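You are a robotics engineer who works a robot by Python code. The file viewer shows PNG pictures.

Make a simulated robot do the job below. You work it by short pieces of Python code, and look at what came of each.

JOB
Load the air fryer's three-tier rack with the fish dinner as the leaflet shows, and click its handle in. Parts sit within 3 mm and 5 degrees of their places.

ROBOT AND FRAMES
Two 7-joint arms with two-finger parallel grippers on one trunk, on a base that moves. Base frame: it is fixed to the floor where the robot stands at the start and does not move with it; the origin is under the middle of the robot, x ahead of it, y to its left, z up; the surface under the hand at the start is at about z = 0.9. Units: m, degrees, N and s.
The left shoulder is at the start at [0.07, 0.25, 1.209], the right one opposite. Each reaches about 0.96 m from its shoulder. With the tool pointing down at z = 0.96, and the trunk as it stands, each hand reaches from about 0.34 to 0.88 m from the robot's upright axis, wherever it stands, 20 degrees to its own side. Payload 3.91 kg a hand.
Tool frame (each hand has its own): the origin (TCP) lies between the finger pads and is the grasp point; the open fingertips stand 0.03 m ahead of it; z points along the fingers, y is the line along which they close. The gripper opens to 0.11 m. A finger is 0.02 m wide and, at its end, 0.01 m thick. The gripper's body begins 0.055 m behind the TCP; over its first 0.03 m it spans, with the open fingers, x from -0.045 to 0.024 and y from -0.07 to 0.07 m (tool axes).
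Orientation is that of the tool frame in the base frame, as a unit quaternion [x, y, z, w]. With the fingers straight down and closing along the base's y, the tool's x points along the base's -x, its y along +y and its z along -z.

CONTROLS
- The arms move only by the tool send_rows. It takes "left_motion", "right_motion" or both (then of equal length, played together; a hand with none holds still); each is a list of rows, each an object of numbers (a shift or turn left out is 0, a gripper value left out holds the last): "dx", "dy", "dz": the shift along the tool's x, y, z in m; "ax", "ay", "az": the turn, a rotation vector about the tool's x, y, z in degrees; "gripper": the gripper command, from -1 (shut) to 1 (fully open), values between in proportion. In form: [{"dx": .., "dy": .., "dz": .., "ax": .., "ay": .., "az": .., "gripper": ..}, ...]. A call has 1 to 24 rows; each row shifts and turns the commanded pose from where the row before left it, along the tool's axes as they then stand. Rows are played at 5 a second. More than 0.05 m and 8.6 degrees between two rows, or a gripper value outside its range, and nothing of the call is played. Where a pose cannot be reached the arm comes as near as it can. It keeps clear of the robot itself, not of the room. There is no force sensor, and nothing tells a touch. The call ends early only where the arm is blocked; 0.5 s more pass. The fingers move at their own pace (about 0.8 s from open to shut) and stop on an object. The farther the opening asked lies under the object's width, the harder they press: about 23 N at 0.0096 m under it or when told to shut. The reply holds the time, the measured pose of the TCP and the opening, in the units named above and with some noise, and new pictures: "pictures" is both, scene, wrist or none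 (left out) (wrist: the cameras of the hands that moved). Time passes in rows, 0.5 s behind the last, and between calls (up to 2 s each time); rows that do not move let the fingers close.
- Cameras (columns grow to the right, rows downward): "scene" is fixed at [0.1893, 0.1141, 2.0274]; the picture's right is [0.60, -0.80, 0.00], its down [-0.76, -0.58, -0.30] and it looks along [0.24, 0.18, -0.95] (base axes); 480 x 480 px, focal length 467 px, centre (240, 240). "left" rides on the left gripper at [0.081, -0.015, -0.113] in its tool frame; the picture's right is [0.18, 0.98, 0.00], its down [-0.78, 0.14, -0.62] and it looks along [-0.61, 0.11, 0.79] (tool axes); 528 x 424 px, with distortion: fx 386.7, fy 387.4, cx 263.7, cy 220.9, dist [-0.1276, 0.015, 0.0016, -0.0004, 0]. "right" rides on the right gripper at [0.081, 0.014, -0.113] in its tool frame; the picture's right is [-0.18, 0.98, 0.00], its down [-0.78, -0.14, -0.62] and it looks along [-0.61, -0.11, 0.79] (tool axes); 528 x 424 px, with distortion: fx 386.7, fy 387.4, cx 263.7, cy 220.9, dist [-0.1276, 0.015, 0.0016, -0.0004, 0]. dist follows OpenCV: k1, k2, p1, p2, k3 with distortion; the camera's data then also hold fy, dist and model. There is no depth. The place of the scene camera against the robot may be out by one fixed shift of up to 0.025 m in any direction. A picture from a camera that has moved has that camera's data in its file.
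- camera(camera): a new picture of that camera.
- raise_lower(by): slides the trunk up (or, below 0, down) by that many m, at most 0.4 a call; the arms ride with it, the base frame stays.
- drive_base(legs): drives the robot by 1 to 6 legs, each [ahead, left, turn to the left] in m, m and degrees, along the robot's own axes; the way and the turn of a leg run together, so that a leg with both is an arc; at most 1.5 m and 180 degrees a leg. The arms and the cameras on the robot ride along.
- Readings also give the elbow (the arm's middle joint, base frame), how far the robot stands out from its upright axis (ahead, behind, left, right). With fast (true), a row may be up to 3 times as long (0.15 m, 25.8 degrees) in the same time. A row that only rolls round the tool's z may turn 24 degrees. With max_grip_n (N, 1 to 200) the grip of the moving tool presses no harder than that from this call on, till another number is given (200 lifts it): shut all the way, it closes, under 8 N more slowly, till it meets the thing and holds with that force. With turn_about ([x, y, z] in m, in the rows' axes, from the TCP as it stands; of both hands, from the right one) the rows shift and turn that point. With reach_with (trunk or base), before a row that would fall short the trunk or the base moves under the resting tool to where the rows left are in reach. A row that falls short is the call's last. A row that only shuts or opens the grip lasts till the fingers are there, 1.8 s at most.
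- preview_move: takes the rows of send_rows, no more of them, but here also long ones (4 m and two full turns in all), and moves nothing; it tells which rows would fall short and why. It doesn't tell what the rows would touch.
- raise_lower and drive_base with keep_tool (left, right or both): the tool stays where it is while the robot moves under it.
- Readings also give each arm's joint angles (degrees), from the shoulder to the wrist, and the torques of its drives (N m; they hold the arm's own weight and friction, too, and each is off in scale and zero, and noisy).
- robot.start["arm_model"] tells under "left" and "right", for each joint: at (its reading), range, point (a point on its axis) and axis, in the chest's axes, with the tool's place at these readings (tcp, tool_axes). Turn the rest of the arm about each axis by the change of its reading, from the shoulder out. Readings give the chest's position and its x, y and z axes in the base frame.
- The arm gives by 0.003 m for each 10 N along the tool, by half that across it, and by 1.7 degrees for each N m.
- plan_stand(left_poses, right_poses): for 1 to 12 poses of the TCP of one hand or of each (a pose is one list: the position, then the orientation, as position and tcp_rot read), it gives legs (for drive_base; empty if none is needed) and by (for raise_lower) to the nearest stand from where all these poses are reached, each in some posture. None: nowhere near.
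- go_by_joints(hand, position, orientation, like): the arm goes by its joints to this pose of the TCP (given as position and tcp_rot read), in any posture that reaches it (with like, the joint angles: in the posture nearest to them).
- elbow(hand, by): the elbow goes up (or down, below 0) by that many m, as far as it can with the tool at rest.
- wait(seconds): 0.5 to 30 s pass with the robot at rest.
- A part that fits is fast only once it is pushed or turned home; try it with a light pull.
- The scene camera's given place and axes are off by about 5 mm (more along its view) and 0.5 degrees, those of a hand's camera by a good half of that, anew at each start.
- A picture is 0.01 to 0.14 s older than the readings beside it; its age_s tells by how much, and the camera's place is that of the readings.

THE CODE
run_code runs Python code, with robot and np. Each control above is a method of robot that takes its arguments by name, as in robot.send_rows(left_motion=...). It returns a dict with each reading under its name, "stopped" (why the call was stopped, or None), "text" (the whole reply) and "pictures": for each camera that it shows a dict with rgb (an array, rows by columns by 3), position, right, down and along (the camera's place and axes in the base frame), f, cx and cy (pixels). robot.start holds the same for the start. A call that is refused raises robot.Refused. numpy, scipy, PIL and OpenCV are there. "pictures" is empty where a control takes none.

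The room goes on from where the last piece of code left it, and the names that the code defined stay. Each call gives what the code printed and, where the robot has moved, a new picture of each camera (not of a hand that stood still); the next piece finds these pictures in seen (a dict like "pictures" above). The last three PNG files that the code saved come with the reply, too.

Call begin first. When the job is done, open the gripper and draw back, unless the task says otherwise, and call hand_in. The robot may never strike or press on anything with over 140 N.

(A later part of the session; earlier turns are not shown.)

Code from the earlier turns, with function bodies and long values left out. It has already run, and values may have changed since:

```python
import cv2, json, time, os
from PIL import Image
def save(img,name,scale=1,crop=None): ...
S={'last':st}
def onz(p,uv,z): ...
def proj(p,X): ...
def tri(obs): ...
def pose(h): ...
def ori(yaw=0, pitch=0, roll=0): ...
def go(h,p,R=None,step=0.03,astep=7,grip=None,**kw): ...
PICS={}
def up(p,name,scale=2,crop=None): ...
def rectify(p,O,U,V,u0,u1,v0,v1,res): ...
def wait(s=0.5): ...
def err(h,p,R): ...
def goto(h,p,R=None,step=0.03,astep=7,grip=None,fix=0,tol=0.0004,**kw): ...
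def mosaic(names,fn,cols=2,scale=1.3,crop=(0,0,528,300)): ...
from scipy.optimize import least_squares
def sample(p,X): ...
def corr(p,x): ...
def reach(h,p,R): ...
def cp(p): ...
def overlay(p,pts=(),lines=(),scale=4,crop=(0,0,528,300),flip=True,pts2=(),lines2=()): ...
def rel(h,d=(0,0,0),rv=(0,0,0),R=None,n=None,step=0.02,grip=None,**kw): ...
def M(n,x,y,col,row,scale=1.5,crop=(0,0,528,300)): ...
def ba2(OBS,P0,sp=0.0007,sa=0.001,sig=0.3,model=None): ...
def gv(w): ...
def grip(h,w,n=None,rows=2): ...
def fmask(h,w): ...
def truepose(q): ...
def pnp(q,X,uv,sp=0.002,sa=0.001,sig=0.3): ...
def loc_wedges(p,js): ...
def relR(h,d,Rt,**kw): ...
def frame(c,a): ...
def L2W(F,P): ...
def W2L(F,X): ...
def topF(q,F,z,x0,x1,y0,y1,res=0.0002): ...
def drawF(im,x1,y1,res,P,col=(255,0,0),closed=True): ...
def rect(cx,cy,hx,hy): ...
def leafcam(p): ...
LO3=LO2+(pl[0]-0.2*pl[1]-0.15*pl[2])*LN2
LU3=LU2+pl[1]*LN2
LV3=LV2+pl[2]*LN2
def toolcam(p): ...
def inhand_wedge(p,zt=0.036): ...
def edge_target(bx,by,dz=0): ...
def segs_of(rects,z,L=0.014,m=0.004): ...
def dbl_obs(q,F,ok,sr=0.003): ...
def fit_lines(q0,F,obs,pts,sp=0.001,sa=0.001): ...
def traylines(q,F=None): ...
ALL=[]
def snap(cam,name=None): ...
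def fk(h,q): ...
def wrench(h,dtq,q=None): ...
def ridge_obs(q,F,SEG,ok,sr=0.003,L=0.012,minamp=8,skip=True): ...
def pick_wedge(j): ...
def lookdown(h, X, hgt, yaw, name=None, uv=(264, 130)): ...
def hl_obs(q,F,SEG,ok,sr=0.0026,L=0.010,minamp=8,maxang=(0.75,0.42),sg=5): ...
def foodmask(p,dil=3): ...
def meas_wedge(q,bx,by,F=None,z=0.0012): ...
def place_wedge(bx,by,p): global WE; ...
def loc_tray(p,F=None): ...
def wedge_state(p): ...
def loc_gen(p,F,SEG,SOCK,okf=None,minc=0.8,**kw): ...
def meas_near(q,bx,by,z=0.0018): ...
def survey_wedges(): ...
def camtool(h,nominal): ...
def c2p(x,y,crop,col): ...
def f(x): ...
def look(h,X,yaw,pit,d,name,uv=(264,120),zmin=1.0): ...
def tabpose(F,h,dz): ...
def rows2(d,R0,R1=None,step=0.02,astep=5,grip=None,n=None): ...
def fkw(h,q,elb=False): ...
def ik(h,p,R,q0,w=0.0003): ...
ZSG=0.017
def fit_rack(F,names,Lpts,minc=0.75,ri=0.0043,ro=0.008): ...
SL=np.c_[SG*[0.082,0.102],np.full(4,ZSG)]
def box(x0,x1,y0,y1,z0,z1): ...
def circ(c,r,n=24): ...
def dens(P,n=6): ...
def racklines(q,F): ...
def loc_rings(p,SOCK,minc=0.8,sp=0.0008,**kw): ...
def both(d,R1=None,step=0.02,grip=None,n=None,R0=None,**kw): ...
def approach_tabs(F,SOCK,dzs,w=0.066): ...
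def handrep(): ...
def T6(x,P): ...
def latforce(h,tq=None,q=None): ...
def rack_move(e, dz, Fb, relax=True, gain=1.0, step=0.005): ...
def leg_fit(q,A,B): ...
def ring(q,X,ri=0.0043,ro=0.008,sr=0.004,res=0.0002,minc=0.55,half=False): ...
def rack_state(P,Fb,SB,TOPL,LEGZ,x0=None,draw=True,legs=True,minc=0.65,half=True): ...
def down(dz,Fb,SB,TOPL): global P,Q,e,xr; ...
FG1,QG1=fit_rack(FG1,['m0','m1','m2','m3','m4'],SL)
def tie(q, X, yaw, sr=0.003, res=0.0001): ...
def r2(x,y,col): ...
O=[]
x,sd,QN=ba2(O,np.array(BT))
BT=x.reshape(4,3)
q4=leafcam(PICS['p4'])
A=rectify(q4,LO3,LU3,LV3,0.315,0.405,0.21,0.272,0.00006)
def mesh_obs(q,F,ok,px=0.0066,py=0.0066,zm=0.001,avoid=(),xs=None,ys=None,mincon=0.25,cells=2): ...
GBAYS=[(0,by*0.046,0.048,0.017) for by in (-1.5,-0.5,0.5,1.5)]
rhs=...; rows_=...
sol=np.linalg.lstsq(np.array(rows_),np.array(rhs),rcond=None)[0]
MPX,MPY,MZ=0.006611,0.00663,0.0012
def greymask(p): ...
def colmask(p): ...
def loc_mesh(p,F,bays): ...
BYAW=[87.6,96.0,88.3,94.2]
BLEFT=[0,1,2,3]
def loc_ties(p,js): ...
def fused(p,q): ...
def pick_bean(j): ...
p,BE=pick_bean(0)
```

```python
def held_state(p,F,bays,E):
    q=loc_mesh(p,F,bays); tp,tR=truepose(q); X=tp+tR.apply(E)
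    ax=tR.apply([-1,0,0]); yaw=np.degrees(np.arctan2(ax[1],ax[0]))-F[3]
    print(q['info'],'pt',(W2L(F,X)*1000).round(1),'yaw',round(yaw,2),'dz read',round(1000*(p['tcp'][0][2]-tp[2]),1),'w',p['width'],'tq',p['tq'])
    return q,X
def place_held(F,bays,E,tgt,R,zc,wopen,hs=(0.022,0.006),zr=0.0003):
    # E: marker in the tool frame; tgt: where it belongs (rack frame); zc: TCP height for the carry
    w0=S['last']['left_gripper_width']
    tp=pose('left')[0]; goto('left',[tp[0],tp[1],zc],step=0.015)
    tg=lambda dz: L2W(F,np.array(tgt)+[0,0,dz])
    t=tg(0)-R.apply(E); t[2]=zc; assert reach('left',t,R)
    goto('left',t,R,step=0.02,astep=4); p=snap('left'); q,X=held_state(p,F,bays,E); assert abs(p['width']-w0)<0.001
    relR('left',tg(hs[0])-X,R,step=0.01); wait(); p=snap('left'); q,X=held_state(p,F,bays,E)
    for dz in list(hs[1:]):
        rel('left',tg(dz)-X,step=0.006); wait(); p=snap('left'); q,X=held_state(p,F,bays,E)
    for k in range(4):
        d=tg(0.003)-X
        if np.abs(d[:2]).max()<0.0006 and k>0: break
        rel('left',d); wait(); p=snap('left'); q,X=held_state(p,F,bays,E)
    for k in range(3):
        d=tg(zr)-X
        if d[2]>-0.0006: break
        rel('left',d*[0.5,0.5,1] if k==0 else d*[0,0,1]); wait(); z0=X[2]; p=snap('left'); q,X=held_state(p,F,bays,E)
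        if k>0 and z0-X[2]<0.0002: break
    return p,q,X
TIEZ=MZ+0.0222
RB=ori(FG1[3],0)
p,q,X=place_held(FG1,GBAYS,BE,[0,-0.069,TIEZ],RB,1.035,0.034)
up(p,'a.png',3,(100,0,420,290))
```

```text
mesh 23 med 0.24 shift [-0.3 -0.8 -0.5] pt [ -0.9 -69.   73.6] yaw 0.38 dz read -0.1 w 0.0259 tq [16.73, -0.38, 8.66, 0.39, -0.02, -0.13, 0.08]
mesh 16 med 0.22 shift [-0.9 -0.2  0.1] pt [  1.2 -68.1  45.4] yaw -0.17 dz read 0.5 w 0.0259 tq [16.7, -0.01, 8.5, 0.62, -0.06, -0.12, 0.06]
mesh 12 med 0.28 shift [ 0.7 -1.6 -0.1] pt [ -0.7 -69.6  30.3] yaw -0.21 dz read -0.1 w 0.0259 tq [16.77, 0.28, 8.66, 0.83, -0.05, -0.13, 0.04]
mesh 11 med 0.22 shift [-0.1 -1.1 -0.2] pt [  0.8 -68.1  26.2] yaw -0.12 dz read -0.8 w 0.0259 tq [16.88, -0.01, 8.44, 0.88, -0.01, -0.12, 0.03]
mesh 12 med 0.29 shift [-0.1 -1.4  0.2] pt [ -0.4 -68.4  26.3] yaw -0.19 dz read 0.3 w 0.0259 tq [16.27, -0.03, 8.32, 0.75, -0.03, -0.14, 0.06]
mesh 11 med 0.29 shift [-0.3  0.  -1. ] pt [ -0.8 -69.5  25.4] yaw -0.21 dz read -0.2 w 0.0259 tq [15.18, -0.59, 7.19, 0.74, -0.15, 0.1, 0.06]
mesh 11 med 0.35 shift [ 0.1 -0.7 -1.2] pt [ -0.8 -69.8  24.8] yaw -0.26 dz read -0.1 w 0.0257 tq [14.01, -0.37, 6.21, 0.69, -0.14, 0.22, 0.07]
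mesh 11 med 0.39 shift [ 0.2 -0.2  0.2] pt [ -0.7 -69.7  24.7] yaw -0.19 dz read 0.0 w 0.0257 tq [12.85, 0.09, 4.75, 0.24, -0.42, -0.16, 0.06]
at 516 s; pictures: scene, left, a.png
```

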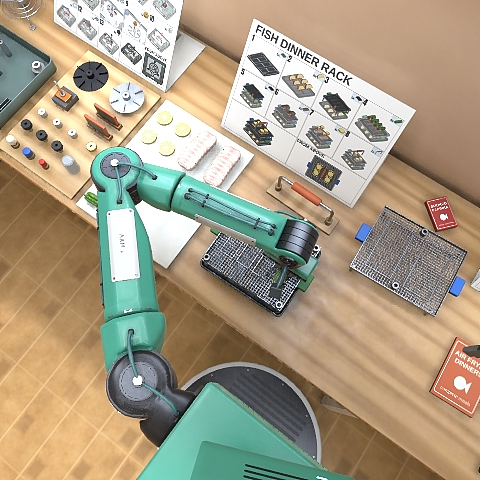

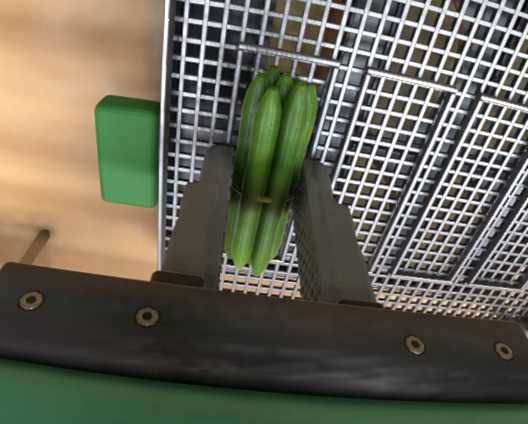

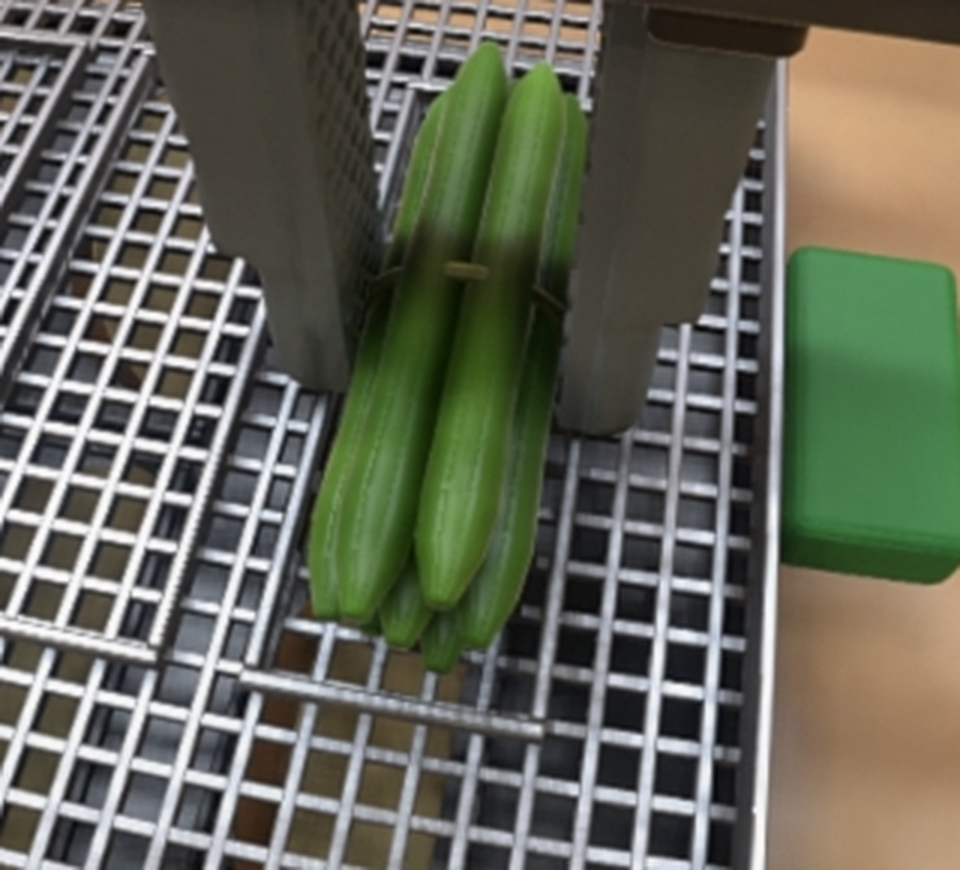

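```python
rel('left',(0.0005,0.0005,0.0035)); wait(); p=snap('left'); q,X=held_state(p,FG1,GBAYS,BE)
grip('left',0.033,rows=2); rel('left',(0,0,0.035),n=5); wait()
def check_beans(ys,yc=None,hgt=0.22):
    yc=np.mean(ys) if yc is None else yc
    p=lookdown('left',L2W(FG1,[-0.012,yc-0.0,0]),hgt,FG1[3]); q=loc_mesh(p,FG1,GBAYS); print(q['info'])
    for y in ys:
        r=tie(q,L2W(FG1,[0,y,TIEZ]),FG1[3],sr=0.004)
        # silhouette at mid height
        res=0.0002; im=topF(q,FG1,MZ+0.012,-0.05,0.05,y-0.021,y+0.021,res).astype(int)
        m=((im[...,1]-np.maximum(im[...,0],im[...,2]))>8).astype(np.uint8); m=cv2.morphologyEx(m,cv2.MORPH_CLOSE,np.ones((9,9))); m=cv2.morphologyEx(m,cv2.MORPH_OPEN,np.ones((9,9)))
        rr=np.where(m.sum(1)>5)[0]; xs=0.05-rr*res; mid=[(0.05-i*res,y+0.021-res*(np.where(m[i])[0][[0,-1]].mean())) for i in rr if abs(0.05-i*res)<0.03]; f=np.polyfit(*np.array(mid).T,1)
        print('bay',y,'tie',None if r is None else ((W2L(FG1,r[0])-[0,y,0])[:2]*1000).round(1),'outline dx',round(500*(xs[0]+xs[-1]),1),'dy',round(1000*(f[1]-y),1),'yaw',round(np.degrees(f[0]),1),'len',round(1000*(xs[0]-xs[-1]),1))
    im=topF(q,FG1,MZ+0.012,-0.06,0.06,yc-0.1,yc+0.1,0.00016).copy()
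    for y in ys: drawF(im,0.06,yc+0.1,0.00016,rect(0,y,0.042,0.0135),(255,0,0))
    save(im,'a.png')
goto('left',L2W(FG1,[0,-0.069,0.1]),grip=1); check_beans([-0.069])
```

```text
mesh 11 med 0.35 shift [-0.3 -1.  -1.1] pt [ -0.2 -69.3  24.8] yaw -0.18 dz read -0.0 w 0.0257 tq [15.61, 0.52, 7.44, 0.76, -0.16, -0.28, 0.08]
mesh 48 med 0.28 shift [0.1 0.5 0.5]
bay -0.069 tie [-0.1 -0.3] outline dx 0.2 dy -0.3 yaw -0.1 len 90.4
at 523 s; pictures: scene, left, a.png
```

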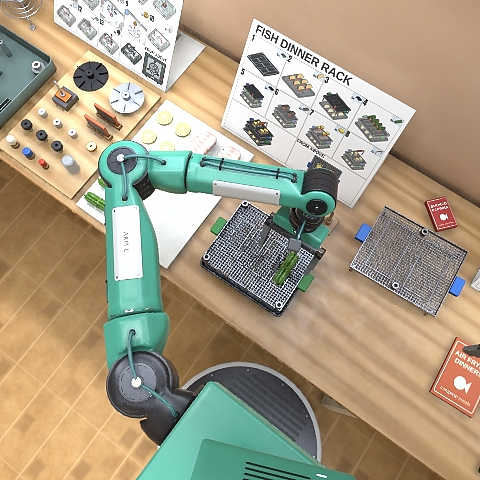

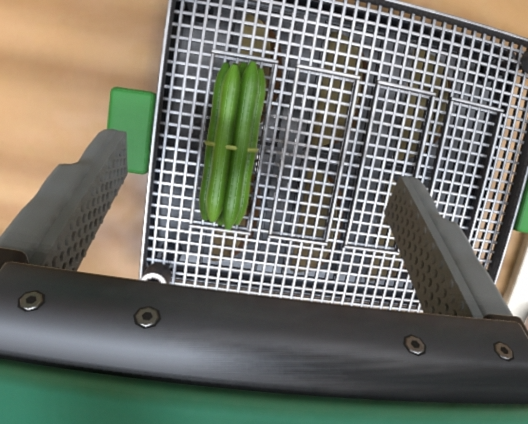

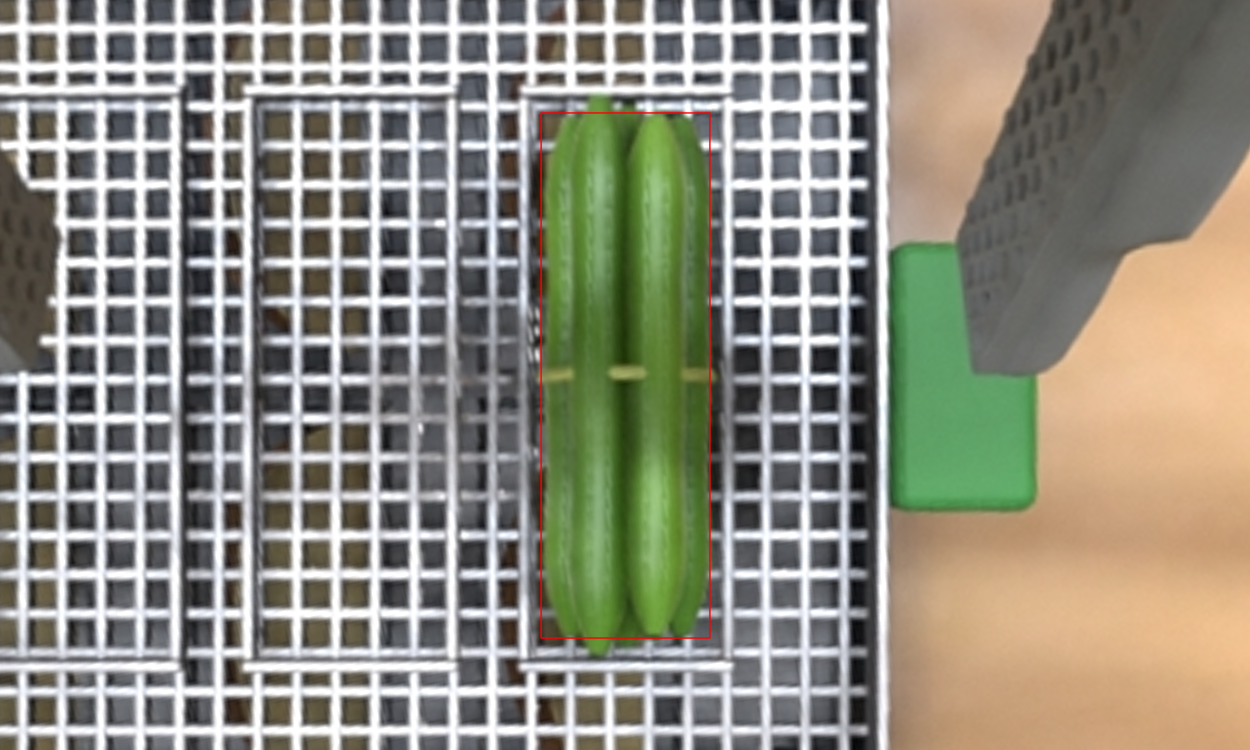

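```python
def do_bean(j,y):
    p,BE=pick_bean(j); assert np.abs(BE[:2]).max()<0.004
    p,q,X=place_held(FG1,GBAYS,BE,[0,y,TIEZ],RB,1.035,0.034,zr=0.0012)
    assert np.abs(W2L(FG1,X)[:2]-[0,y]).max()<0.0016
    rel('left',(0,0,0.0005),grip=gv(0.033),n=3); rel('left',(0,0,0.035),n=5); wait()
    goto('left',L2W(FG1,[0,y,0.1]))
do_bean(1,-0.023); do_bean(2,0.023); check_beans([-0.069,-0.023,0.023],yc=-0.015,hgt=0.25)
```

```text
at 3 [-1.2 -1.4 62.8] [-2.7 -0.8 63.1] [6.3, 1.27, 9.81, 0.22, -0.08, -0.1, 0.07]
  at 3 [ 1.7 -1.8 29.8] [ 1.5 -0.9 29.2] [6.35, 2.14, 9.75, 0.34, -0.1, -0.12, 0.05]
  at 3 [0.2 1.2 9.7] [ 0.3  2.  10. ] [5.99, 2.34, 9.89, 0.15, -0.08, -0.15, 0.05]
  at 3 [-0.5 -0.1  0.3] [-1.4  0.8  0.3] [6.3, 3.09, 9.71, 0.22, -0.06, -0.13, 0.07]
closed 0.0255
lifted 0.0255 0.013272819912330425 (array([0.0003, 0.0001, 0.0133]), np.float32(0.7025896))
mesh 17 med 0.49 shift [-0.7 -1.9  0.7] pt [ -0.6 -23.4  67.3] yaw 0.06 dz read 1.5 w 0.0255 tq [15.42, -0.18, 8.48, 0.16, -0.03, -0.13, 0.07]
mesh 15 med 0.57 shift [ 1.4 -1.   0.6] pt [  0.8 -24.2  45.5] yaw 0.08 dz read 1.2 w 0.0255 tq [15.51, 0.13, 8.44, 0.55, -0.06, -0.12, 0.06]
mesh 13 med 0.49 shift [ 0.6 -0.7  0.5] pt [ -1.6 -21.5  31.2] yaw -0.05 dz read -0.2 w 0.0255 tq [15.22, 0.09, 8.47, 0.85, -0.07, -0.15, 0.04]
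mesh 13 med 0.39 shift [-0.2 -1.   0.4] pt [  0.2 -22.6  27. ] yaw -0.03 dz read 0.4 w 0.0255 tq [15.0, 0.46, 8.36, 0.8, -0.08, -0.12, 0.05]
mesh 12 med 0.37 shift [-0.1 -1.4  0. ] pt [  1.3 -22.3  25. ] yaw 0.01 dz read 0.7 w 0.0255 tq [15.29, 0.23, 8.39, 0.88, -0.08, -0.1, 0.06]
  at 2 [-0.8  2.9 63.1] [-0.4  3.6 63.5] [3.16, 1.33, 9.8, 0.27, -0.08, -0.14, 0.04]
  at 2 [ 1.2 -1.9 31.4] [ 1.5 -1.7 32. ] [3.82, 2.16, 9.7, 0.31, -0.05, -0.12, 0.07]
  at 2 [-0.8 -0.5  8.9] [-1.2  0.2  9.1] [3.68, 2.42, 9.65, 0.07, -0.06, -0.13, 0.03]
  at 2 [ 1.  -1.   1.3] [-0.1 -0.6  0.8] [3.99, 2.86, 9.67, 0.08, -0.04, -0.12, 0.04]
closed 0.0256
lifted 0.0256 0.013549988291821191 (array([-0.0008,  0.0004,  0.0135]), np.float32(0.65290207))
mesh 10 med 0.25 shift [-0.5 -2.2  0.4] pt [ 0.1 22.8 70.2] yaw 0.46 dz read 1.3 w 0.0256 tq [13.75, -0.3, 8.46, 0.29, -0.07, -0.13, 0.05]
mesh 6 med 0.24 shift [-0.3 -0.8 -0. ] pt [-0.1 23.8 45.4] yaw -0.13 dz read 0.5 w 0.0256 tq [14.16, 0.54, 8.42, 0.47, -0.03, -0.13, 0.04]
mesh 6 med 0.50 shift [-0.5 -1.5 -0.2] pt [-0.4 23.4 28.2] yaw -0.06 dz read 1.7 w 0.0256 tq [14.1, 0.51, 8.5, 0.8, -0.05, -0.15, 0.04]
mesh 5 med 0.42 shift [-1.3 -0.   0. ] pt [ 0.3 22.2 27.3] yaw -0.13 dz read 0.9 w 0.0256 tq [13.73, 0.79, 8.43, 0.71, -0.07, -0.12, 0.04]
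mesh 6 med 0.61 shift [-0.5 -1.2  0. ] pt [ 0.1 22.9 26.1] yaw -0.13 dz read 1.2 w 0.0256 tq [13.74, 0.81, 8.45, 0.78, -0.01, -0.14, 0.06]
mesh 6 med 0.59 shift [ 0.  -0.7  0.1] pt [ 0.3 22.7 25.6] yaw -0.08 dz read 0.7 w 0.0256 tq [13.04, 0.34, 7.4, 0.71, -0.05, -0.07, 0.02]
mesh 6 med 0.57 shift [ 0.  -0.7  0.1] pt [ 0.3 22.7 25.3] yaw -0.07 dz read 0.7 w 0.0256 tq [11.64, 0.05, 6.31, 0.55, -0.13, 0.09, 0.04]
mesh 6 med 0.69 shift [ 0.1 -0.8  0. ] pt [ 0.4 22.6 25.3] yaw -0.07 dz read 0.7 w 0.0256 tq [11.82, 0.18, 6.41, 0.69, -0.16, 0.09, 0.05]
mesh 43 med 0.31 shift [-1.6 -0.3 -0.8]
bay -0.069 tie None outline dx 0.2 dy 0.6 yaw 3.6 len 90.0
bay -0.023 tie [1.4 0.5] outline dx 1.7 dy 0.4 yaw -0.1 len 89.8
bay 0.023 tie [ 0.9 -0.6] outline dx 1.3 dy -0.6 yaw 0.0 len 89.8
at 590 s; pictures: scene, left, a.png
```

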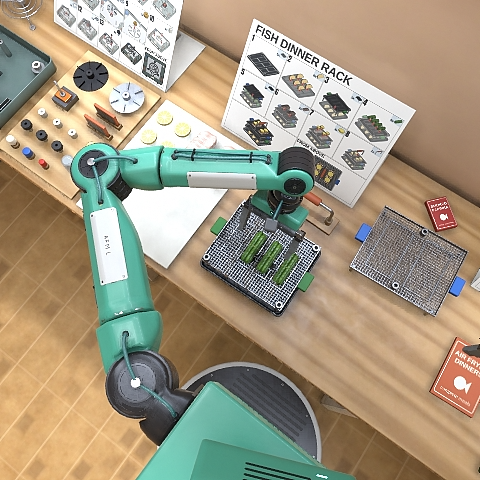

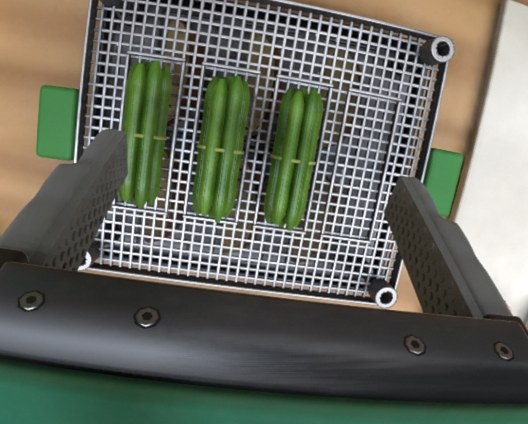

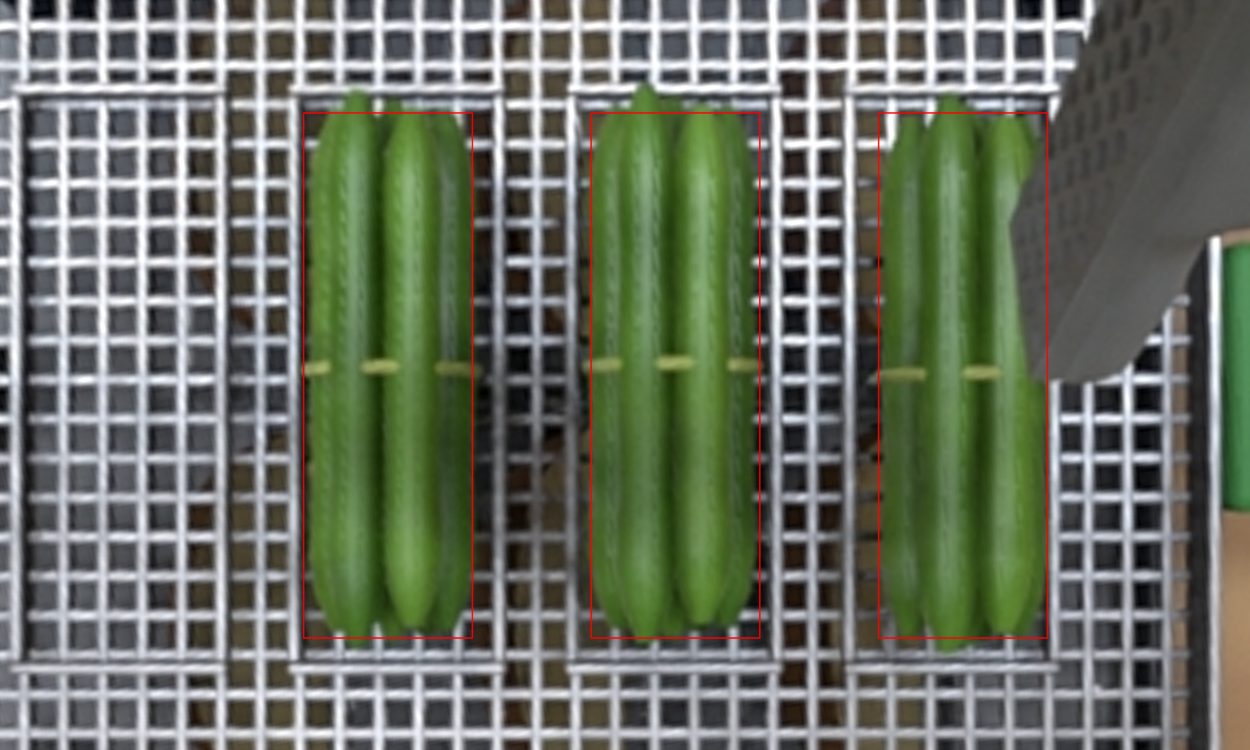

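```python
TIEZ=0.0248
def do_bean(j,y):
    p,BE=pick_bean(j); assert np.abs(BE[:2]).max()<0.004
    p,q,X=place_held(FG1,GBAYS,BE,[-0.0003,y,TIEZ],RB,1.035,0.034,zr=0.0005)
    assert np.abs(W2L(FG1,X)[:2]-[0,y]).max()<0.0018
    rel('left',(0,0,0.0005),grip=gv(0.033),n=3); rel('left',(0,0,0.035),n=5); wait()
    goto('left',L2W(FG1,[0,y,0.1]))
do_bean(3,0.069)
def trim_bean(y,d0):
    E=np.array([0,0,0.0135]); tg=lambda dz: L2W(FG1,[d0[0],y+d0[1],TIEZ+dz])
    goto('left',tg(0.045)-RB.apply(E),RB,grip=gv(0.034)); p=snap('left'); q,X=held_state(p,FG1,GBAYS,E)
    for dz in (0.024,0.01,0.0):
        relR('left',tg(dz)-X,RB,step=0.008); wait(); p=snap('left'); q,X=held_state(p,FG1,GBAYS,E)
        assert np.abs(tg(dz)-X)[:2].max()<0.0025
    w=grip('left',0,8,3); assert 0.023<w<0.029
    wait(); p=snap('left'); q=loc_mesh(p,FG1,GBAYS); zt=truepose(q)[0][2]-FG1[2]-TIEZ
    E=tie(toolcam(p),[0,0,zt],0,sr=0.004)[0]; print(E)
    rel('left',(0,0,0.001)); wait(); p=snap('left'); q,X=held_state(p,FG1,GBAYS,E)
    for k in range(4):
        d=L2W(FG1,[-0.0003,y,TIEZ+0.0008])-X
        if np.abs(d[:2]).max()<0.0006 and d[2]>-0.001: break
        rel('left',d); wait(); p=snap('left'); q,X=held_state(p,FG1,GBAYS,E)
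    grip('left',0.033,rows=2); rel('left',(0,0,0.035),n=5); wait(); goto('left',L2W(FG1,[0,y,0.1]))
trim_bean(-0.023,(0.0015,0.0005))
check_beans([-0.069,-0.023],yc=-0.05,hgt=0.23); os.replace('a.png','b.png'); Image.open('b.png').save('b.png')
check_beans([0.023,0.069],yc=0.04,hgt=0.23)
```

```text
at 1 [-0.7  0.3 63.6] [-0.4  1.4 64.3] [1.42, 0.37, 9.57, 0.23, -0.12, -0.13, -0.01]
  at 1 [ 0.2  0.1 28.9] [ 0.8 -1.1 30.7] [1.24, 1.19, 9.65, 0.23, -0.08, -0.13, 0.06]
  at 1 [ 1.  -1.3 12.8] [ 0.1 -2.2 12. ] [1.37, 1.7, 9.58, 0.37, -0.05, -0.11, 0.04]
  at 1 [-0.2  0.8 -0.4] [-0.8  1.4  0.2] [1.38, 1.76, 9.47, 0.41, -0.02, -0.13, 0.05]
closed 0.0257
lifted 0.0257 0.012553082227912515 (array([0.0007, 0.0003, 0.0126]), np.float32(0.70122105))
Traceback (most recent call last):
  File "code91", line 9, in <module>
    do_bean(3,0.069)
    ~~~~~~~^^^^^^^^^
  File "code91", line 5, in do_bean
    p,q,X=place_held(FG1,GBAYS,BE,[-0.0003,y,TIEZ],RB,1.035,0.034,zr=0.0005)
          ~~~~~~~~~~^^^^^^^^^^^^^^^^^^^^^^^^^^^^^^^^^^^^^^^^^^^^^^^^^^^^^^^^
  File "code88", line 13, in place_held
    goto('left',t,R,step=0.02,astep=4); p=snap('left'); q,X=held_state(p,F,bays,E); assert abs(p['width']-w0)<0.001
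    ~~~~^^^^^^^^^^^^^^^^^^^^^^^^^^^^^^
  File "code13", line 11, in goto
    if np.linalg.norm(e)>0.006 or np.linalg.norm(a)>2: raise RuntimeError(f'off {e} {a}\n'+r['text'])
                                                       ^^^^^^^^^^^^^^^^^^^^^^^^^^^^^^^^^^^^^^^^^^^^^^
RuntimeError: off [0.0021 0.0024 0.0064] [-0.229  -0.0063  0.0388]
time_s: 611.1
left_position: [0.4349, 0.3268, 1.0286]
left_tcp_rot: [-0.027, 1.0, 0.002, 0.0]
left_gripper_width: 0.0257
left_joint angles: [83.5, 71.7, -80.2, 128.9, 90.4, -94.2, 60.1]
left_joint torques: [12.27, 0.89, 8.29, 0.39, -0.12, -0.07, 0.03]
left_elbow: [0.2144, 0.6218, 1.1965]
right_position: [0.5501, -0.1985, 1.1227]
right_tcp_rot: [0.708, -0.706, -0.001, -0.004]
right_gripper_width: 0.1095
right_joint angles: [99.6, 45.0, -86.1, 107.5, 99.5, -97.5, -26.8]
right_joint torques: [27.35, -1.02, 9.65, -0.04, -0.36, -0.1, 0.18]
right_elbow: [0.3629, -0.5183, 1.2585]
left joints allow a turn about the tool's z of: [230.0, -110.0]
trunk travel left (down, up): [-0.64, 0.3]
robot x, y, heading: [-0.0024, -0.0016, 0.1]
stands out: [0.619, 0.29, 0.699, 0.59]
chest position: [0.0038, 0.0018, 1.2069]
chest axes: [[1.0, -0.0001, -0.0034], [0.0001, 1.0, -0.0006], [0.0034, 0.0006, 1.0]]
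at 612 s; pictures: scene, left
```

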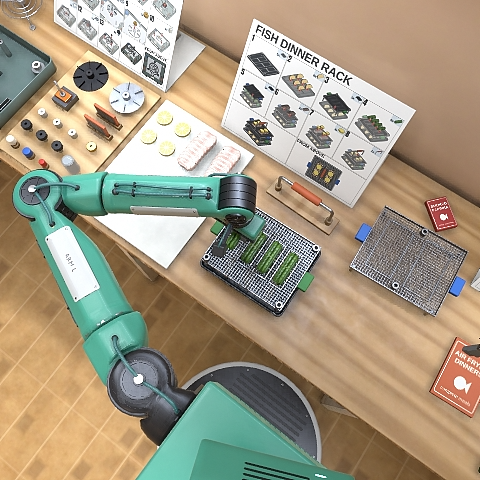

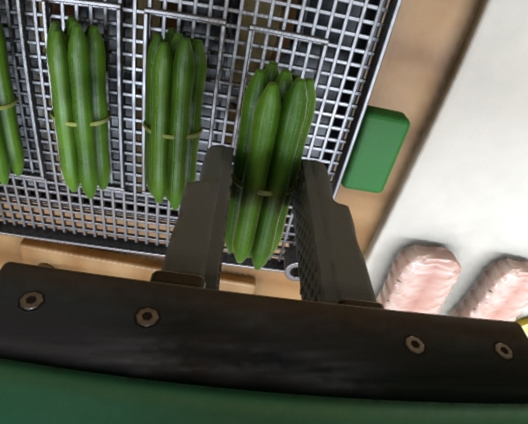

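```python
def goto(h,p,R=None,step=0.03,astep=7,grip=None,**kw):
    if R is None: R=pose(h)[1]
    r=go(h,p,R,step,astep,grip,**kw)
    if r.get('stopped') or 'out of reach' in r['text']: raise RuntimeError(r['text'])
    wait(0.5); e,a=err(h,p,R)
    if np.linalg.norm(e)>0.012 or np.linalg.norm(a)>2: raise RuntimeError(f'off {e} {a}\n'+r['text'])
    return e,a
def mesh_obs(q,F,ok,px=0.0066,py=0.0066,zm=0.001,avoid=(),mincon=0.25,cells=2,st=2):
    out=[]; n=8*cells; g=(np.arange(n)+0.5)/n*cells-cells/2; cam=W2L(F,q['position'])
    for i in range(-12,13,st):
        for j in range(-15,15,st):
            cx,cy=(i+0.5)*px,(j+0.5)*py
            if abs(cx)>0.078 or abs(cy)>0.098 or (abs(cx)>0.064 and abs(cy)>0.085): continue
            if np.hypot(cx-cam[0],cy-cam[1])/cam[2]>0.95: continue
            if any(abs(cx-a)<hx+px*cells/2+0.002 and abs(cy-b)<hy+py*cells/2+0.002 and not(abs(cx-a)<hx-px*cells/2-0.003 and abs(cy-b)<hy-py*cells/2-0.003) for a,b,hx,hy in avoid): continue
            P=np.stack(np.meshgrid(cx+g*px,cy+g*py,indexing='ij')+(np.full((n,n),zm),),-1); Wp=L2W(F,P)
            uv=np.round(proj(q,Wp[::3,::3].reshape(-1,3))).astype(int)
            if (uv<0).any() or (uv[:,0]>527).any() or (uv[:,1]>423).any() or not ok[uv[:,1],uv[:,0]].all(): continue
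            v=sample(q,Wp)[...,2]; v=v-v.mean()
            ax=(v.mean(1)*np.exp(2j*np.pi*P[:,0,0]/px)).mean(); ay=(v.mean(0)*np.exp(2j*np.pi*P[0,:,1]/py)).mean()
            if min(abs(ax),abs(ay))<mincon*v.std() or v.std()<12: continue
            d=np.array([np.angle(ax)*px,np.angle(ay)*py,0])/(2*np.pi); c=np.array([cx,cy,zm])
            out.append((c,d,proj(q,L2W(F,c+d))[0]))
    return out
def loc_mesh(p,F,bays):
    q0=cp(p); ok=(fmask(p['hand'],p['width'])>0)&~colmask(p); q=q0
    for it in range(2):
        o=mesh_obs(q,F,ok,MPX,MPY,MZ,avoid=bays,st=1)
        if len(o)<3: q=dict(q0); q['info']='no mesh'; return q
        X=L2W(F,np.array([a[0] for a in o])); uv=np.array([a[2] for a in o])
        s=least_squares(lambda x:np.r_[((proj(corr(q0,x),X)-uv)/0.5).ravel(),x[:3]/0.0008,x[3:]/0.001],np.zeros(6),loss='cauchy',f_scale=1.0,x_scale=0.001)
        q=corr(q0,s.x)
    q['info']=f'mesh {len(o)} med {np.median(np.abs(s.fun[:-6])):.2f} shift {(s.x[:3]*1000).round(1)}'; return q
BE=np.array([0.0007,0.0003,0.0126]); y=0.069
p,q,X=place_held(FG1,GBAYS,BE,[-0.0003,y,TIEZ],RB,1.03,0.034,zr=0.0005)
up(p,'a.png',2.5)
```

```text
mesh 20 med 0.47 shift [ 0.1 -1.1  0.4] pt [-1.3 69.  65.7] yaw 0.03 dz read 0.8 w 0.0257 tq [12.52, -0.01, 8.5, 0.29, -0.07, -0.16, 0.06]
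mesh 9 med 0.23 shift [ 2.1 -1.6 -0.2] pt [-0.2 68.1 47.1] yaw -0.42 dz read 0.5 w 0.0257 tq [12.63, 1.1, 8.47, 0.43, -0.03, -0.14, 0.04]
mesh 7 med 0.24 shift [ 0.5 -0.9 -0.3] pt [ 0.4 69.2 29. ] yaw -0.67 dz read 1.8 w 0.0257 tq [12.54, 1.36, 8.63, 0.71, -0.04, -0.13, 0.03]
mesh 7 med 0.23 shift [-0.2  0.   0.4] pt [-0.2 68.6 29.3] yaw -0.56 dz read 0.8 w 0.0257 tq [12.09, 1.05, 8.27, 0.71, -0.06, -0.11, 0.04]
mesh 7 med 0.11 shift [-0.8 -0.2  0.2] pt [-0.1 69.  26.1] yaw -0.49 dz read 0.7 w 0.0257 tq [12.07, 1.07, 8.55, 0.77, -0.06, -0.14, 0.05]
mesh 7 med 0.15 shift [ 0.3 -1.5 -0.3] pt [-0.4 68.6 25.1] yaw -0.51 dz read 1.1 w 0.0257 tq [11.64, 1.03, 7.55, 1.01, 0.1, -0.13, 0.06]
at 620 s; pictures: scene, left, a.png
```

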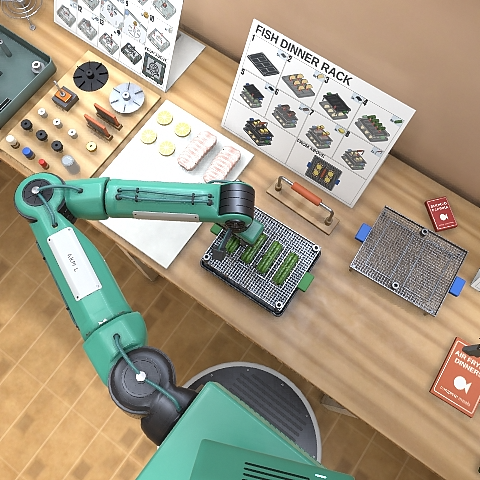

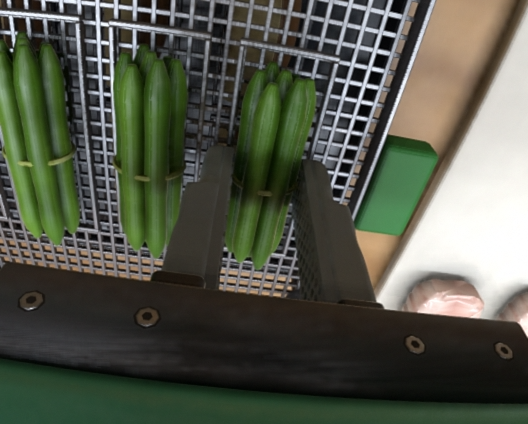

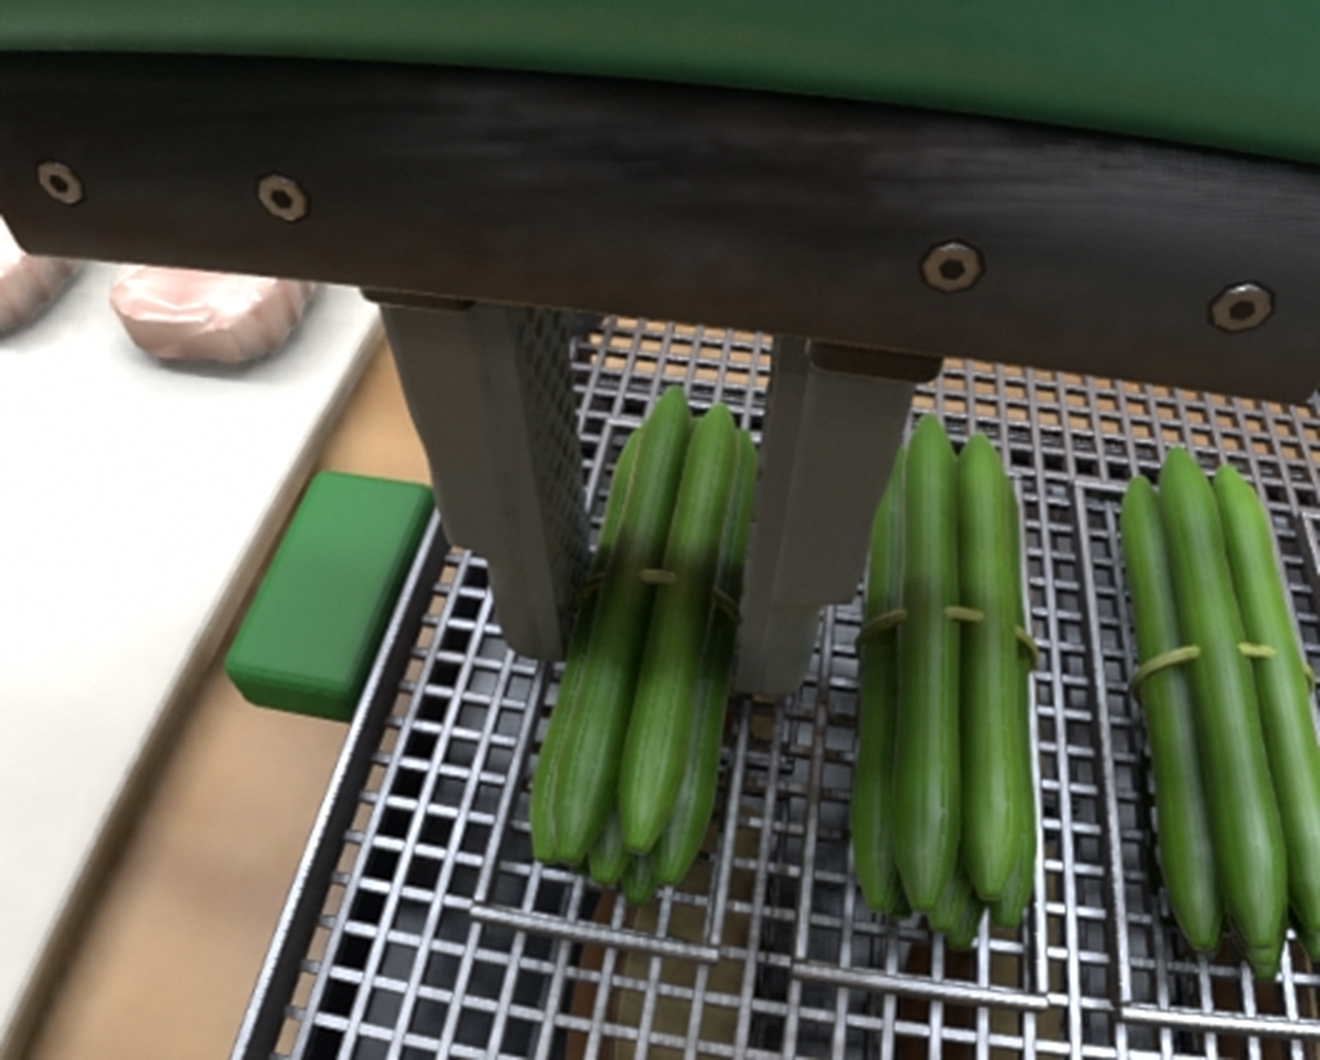

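```python
rel('left',(0,0,0.0005),grip=gv(0.033),n=3); rel('left',(0,0,0.035),n=5); wait(); goto('left',L2W(FG1,[0,0.069,0.1]))
def trim_bean(y,d0):
    E=np.array([0,0,0.0135]); tg=lambda dz: L2W(FG1,[d0[0],y+d0[1],TIEZ+dz])
    goto('left',tg(0.048)-RB.apply(E),RB,grip=gv(0.036)); p=snap('left'); q,X=held_state(p,FG1,GBAYS,E)
    for dz in (0.026,0.016,0.007,0.0):
        rel('left',tg(dz)-X,step=0.008); wait(); p=snap('left'); q,X=held_state(p,FG1,GBAYS,E)
        assert np.abs(tg(dz)-X)[:2].max()<0.003
    w=grip('left',0,8,3); assert 0.023<w<0.029
    wait(); p=snap('left'); q=loc_mesh(p,FG1,GBAYS); zt=truepose(q)[0][2]-FG1[2]-TIEZ
    E=tie(toolcam(p),[0,0,zt],0,sr=0.004)[0]; print(E)
    rel('left',(0,0,0.001)); wait(); p=snap('left'); q,X=held_state(p,FG1,GBAYS,E)
    for k in range(4):
        d=L2W(FG1,[-0.0003,y,TIEZ+0.0008])-X
        if np.abs(d[:2]).max()<0.0006 and d[2]>-0.001: break
        rel('left',d); wait(); p=snap('left'); q,X=held_state(p,FG1,GBAYS,E)
    grip('left',0.034,rows=2); rel('left',(0,0,0.035),n=5); wait(); goto('left',L2W(FG1,[0,y,0.1]))
trim_bean(-0.023,(0.0015,0.0005))
check_beans([-0.069,-0.023],yc=-0.055,hgt=0.23); Image.open('a.png').save('b.png')
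check_beans([0.023,0.069],yc=0.04,hgt=0.23)
```

```text
mesh 41 med 0.40 shift [-0.5 -0.1 -0.9] pt [ -0.  -24.3  71.8] yaw -0.19 dz read 1.5 w 0.0359 tq [14.96, 0.27, 8.34, 0.35, -0.04, -0.13, 0.05]
mesh 26 med 0.31 shift [-0.  -0.7  1.6] pt [  2.2 -20.8  53.5] yaw -0.2 dz read 1.5 w 0.0359 tq [15.3, 0.54, 8.32, 0.37, -0.08, -0.15, 0.04]
mesh 22 med 0.21 shift [ 0.  -1.3 -0.7] pt [  1.3 -21.4  40.4] yaw -0.23 dz read 0.8 w 0.0359 tq [15.51, 0.54, 8.26, 0.79, -0.05, -0.14, 0.05]
mesh 20 med 0.14 shift [-0.  -0.2  0.9] pt [  1.4 -23.6  32.1] yaw -0.23 dz read 1.6 w 0.0359 tq [14.77, 0.53, 8.36, 0.74, -0.05, -0.09, 0.03]
mesh 19 med 0.12 shift [-0.5 -0.5  0.1] pt [  1.7 -23.3  23.8] yaw -0.24 dz read 0.6 w 0.0359 tq [15.41, 0.4, 8.34, 1.05, -0.04, -0.11, 0.03]
[0.0005 0.     0.0127]
mesh 20 med 0.14 shift [-0.2  0.7  0.4] pt [  0.8 -23.1  24.8] yaw -0.26 dz read 0.2 w 0.0257 tq [15.18, 0.61, 8.56, 0.97, -0.06, -0.12, 0.03]
mesh 23 med 0.21 shift [ 0.1  0.  -0.3] pt [ -0.3 -23.2  26.8] yaw -0.27 dz read 0.4 w 0.0257 tq [15.21, 0.37, 8.38, 0.94, -0.04, -0.12, 0.04]
mesh 23 med 0.22 shift [-0.1 -0.7  0.5] pt [ -0.8 -22.6  25.4] yaw -0.24 dz read 0.9 w 0.0257 tq [15.16, 0.65, 8.49, 0.72, -0.05, -0.12, 0.05]
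mesh 141 med 0.18 shift [-0.2 -0.1  0.7]
bay -0.069 tie [-0.2 -0.1] outline dx 0.4 dy -0.3 yaw -0.1 len 90.4
bay -0.023 tie [-0.9  0.4] outline dx -0.4 dy 0.6 yaw -0.5 len 90.4
mesh 91 med 0.22 shift [-1.3  0.5 -0.4]
bay 0.023 tie [ 0.8 -0.5] outline dx 1.4 dy -0.7 yaw 0.1 len 90.4
bay 0.069 tie [-0.3 -1.1] outline dx 0.3 dy -0.8 yaw -0.1 len 90.2
at 642 s; pictures: scene, left, b.png, a.png
```

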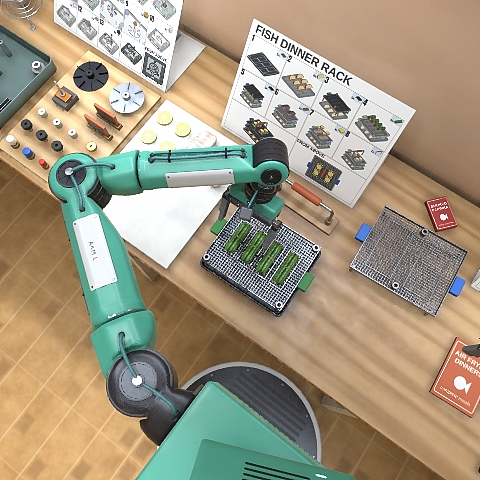

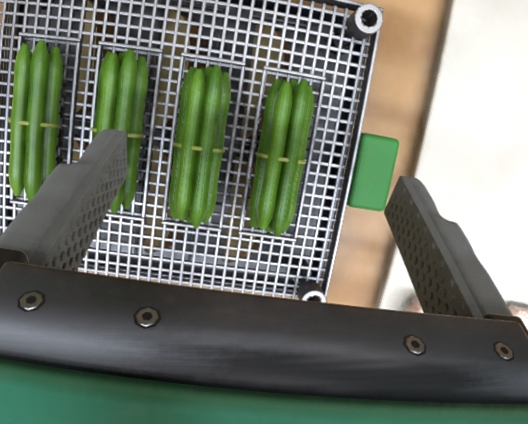

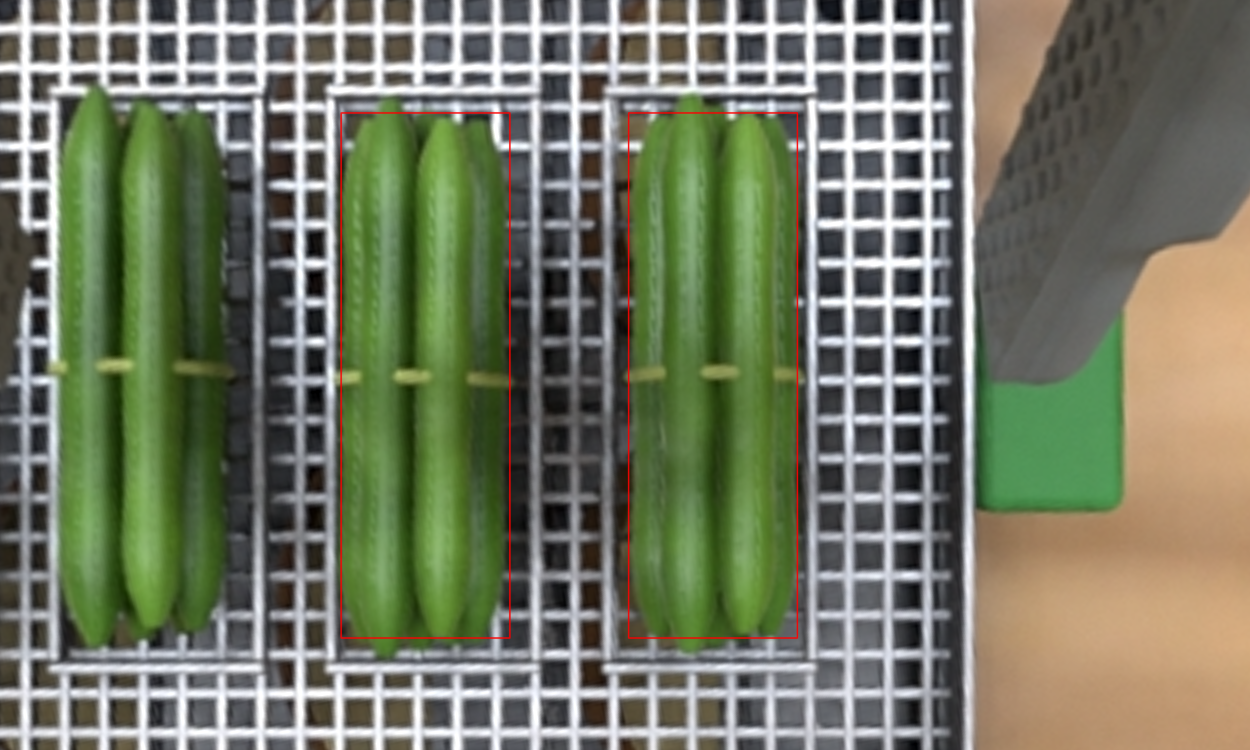

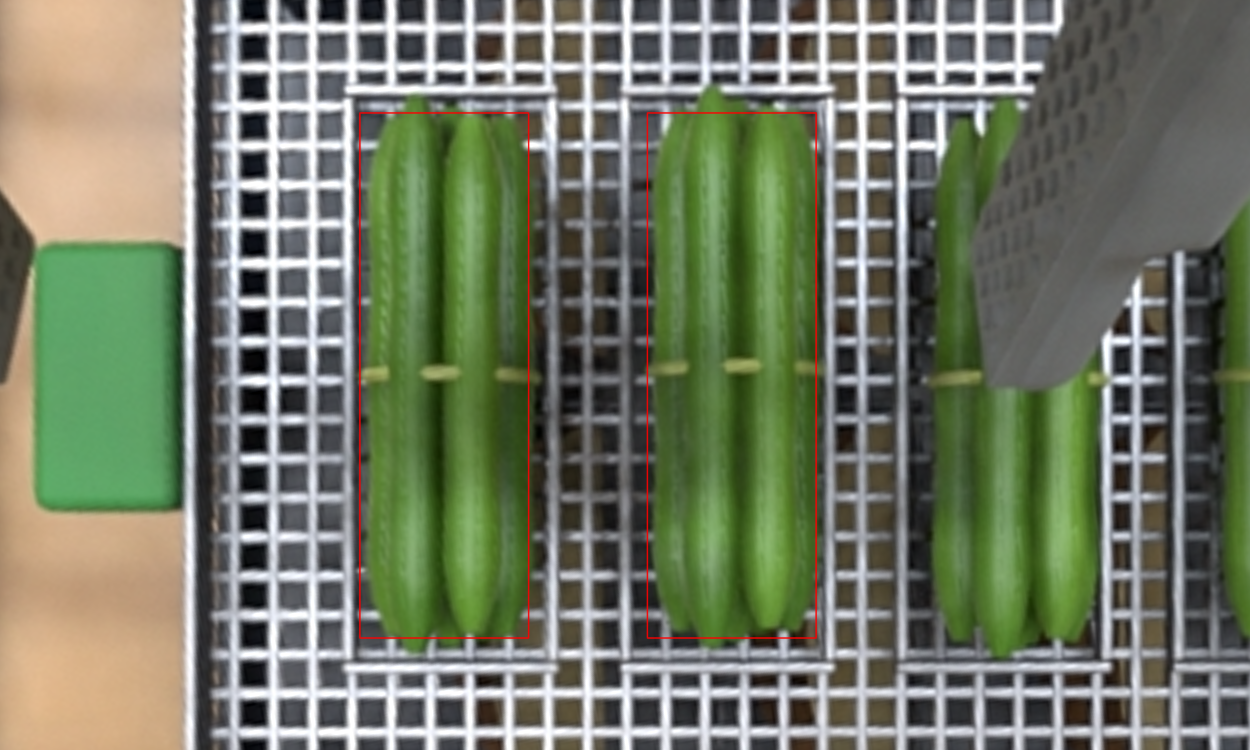

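```python
M4=lambda n,x,y,c,r: M(n,x,y,c,r,1.4)
A,ea=tri([M4('b0',298,305,0,0),M4('b1',1129,344,1,0),M4('b2',274,617,0,1)]); B,eb=tri([M4('b0',475,139,0,0),M4('b1',1068,109,1,0),M4('b2',519,577,0,1)])
print(A,ea,B,eb,np.linalg.norm(A-B))
d=B-A; FB=np.r_[(A+B)/2-[0,0,ZSG],np.degrees(np.arctan2(d[1],d[0]))]; print(FB)
SLB=np.array([[0.082,0,ZSG],[-0.082,0,ZSG]])
FB,QB=fit_rack(FB,['b0','b1','b2'],SLB)
def racklines(q,F,S_=None):
    L=[]
    for s_ in (-1,1): L+=box(-0.022,0.022,s_*0.112,s_*0.135,-0.003,0.009)
    L+=box(-0.092,0.092,-0.112,0.112,-0.003,0.008)[:2]
    for c in SL: L+=[circ([c[0],c[1],-0.046],0.0035)]
    for c in SLB: L+=[circ(c,0.008),circ(c,0.0043)]
    return [proj(q,L2W(F,dens(l))) for l in L]
save(np.vstack([overlay(PICS[n],lines=racklines(QB[n],FB),scale=2.4,crop=(0,0,528,280)) for n in ('b0','b2')]),'a.png')
im=topF(QB['b1'],FB,0.0045,-0.1,0.1,-0.14,0.14,0.0002).copy()
for by in (-1,1): drawF(im,0.1,0.14,0.0002,rect(0,by*0.05,0.067,0.033))
save(im,'b.png')
```

```text
[ 0.5647 -0.0363  0.963 ] [array([ 1.4, -1.7]), array([-0.4,  0.1]), array([-1.9,  0.9])] [ 0.7196 -0.0237  0.9638] [array([1.6, 0. ]), array([-0.8, -0. ]), array([-1.4,  0.1])] 0.1554163983396264
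[ 0.6421 -0.03    0.9464  4.6355]
b0 0 [-2.7 -0.1  0. ] 0.86
b1 0 [-3.5  0.3  0. ] 0.84
b2 1 [2.6 0.4 0. ] 0.89
rms px 0.071 dv {'b0': [-0.2, -0.8, -0.1], 'b1': [1.0, 0.6, -0.0], 'b2': [0.4, -0.0, -0.1]}
[ 0.6431 -0.0269  0.9384  3.2972] [0.0007 0.0009 0.0021 0.0061]
at 642 s; pictures: a.png, b.png
```

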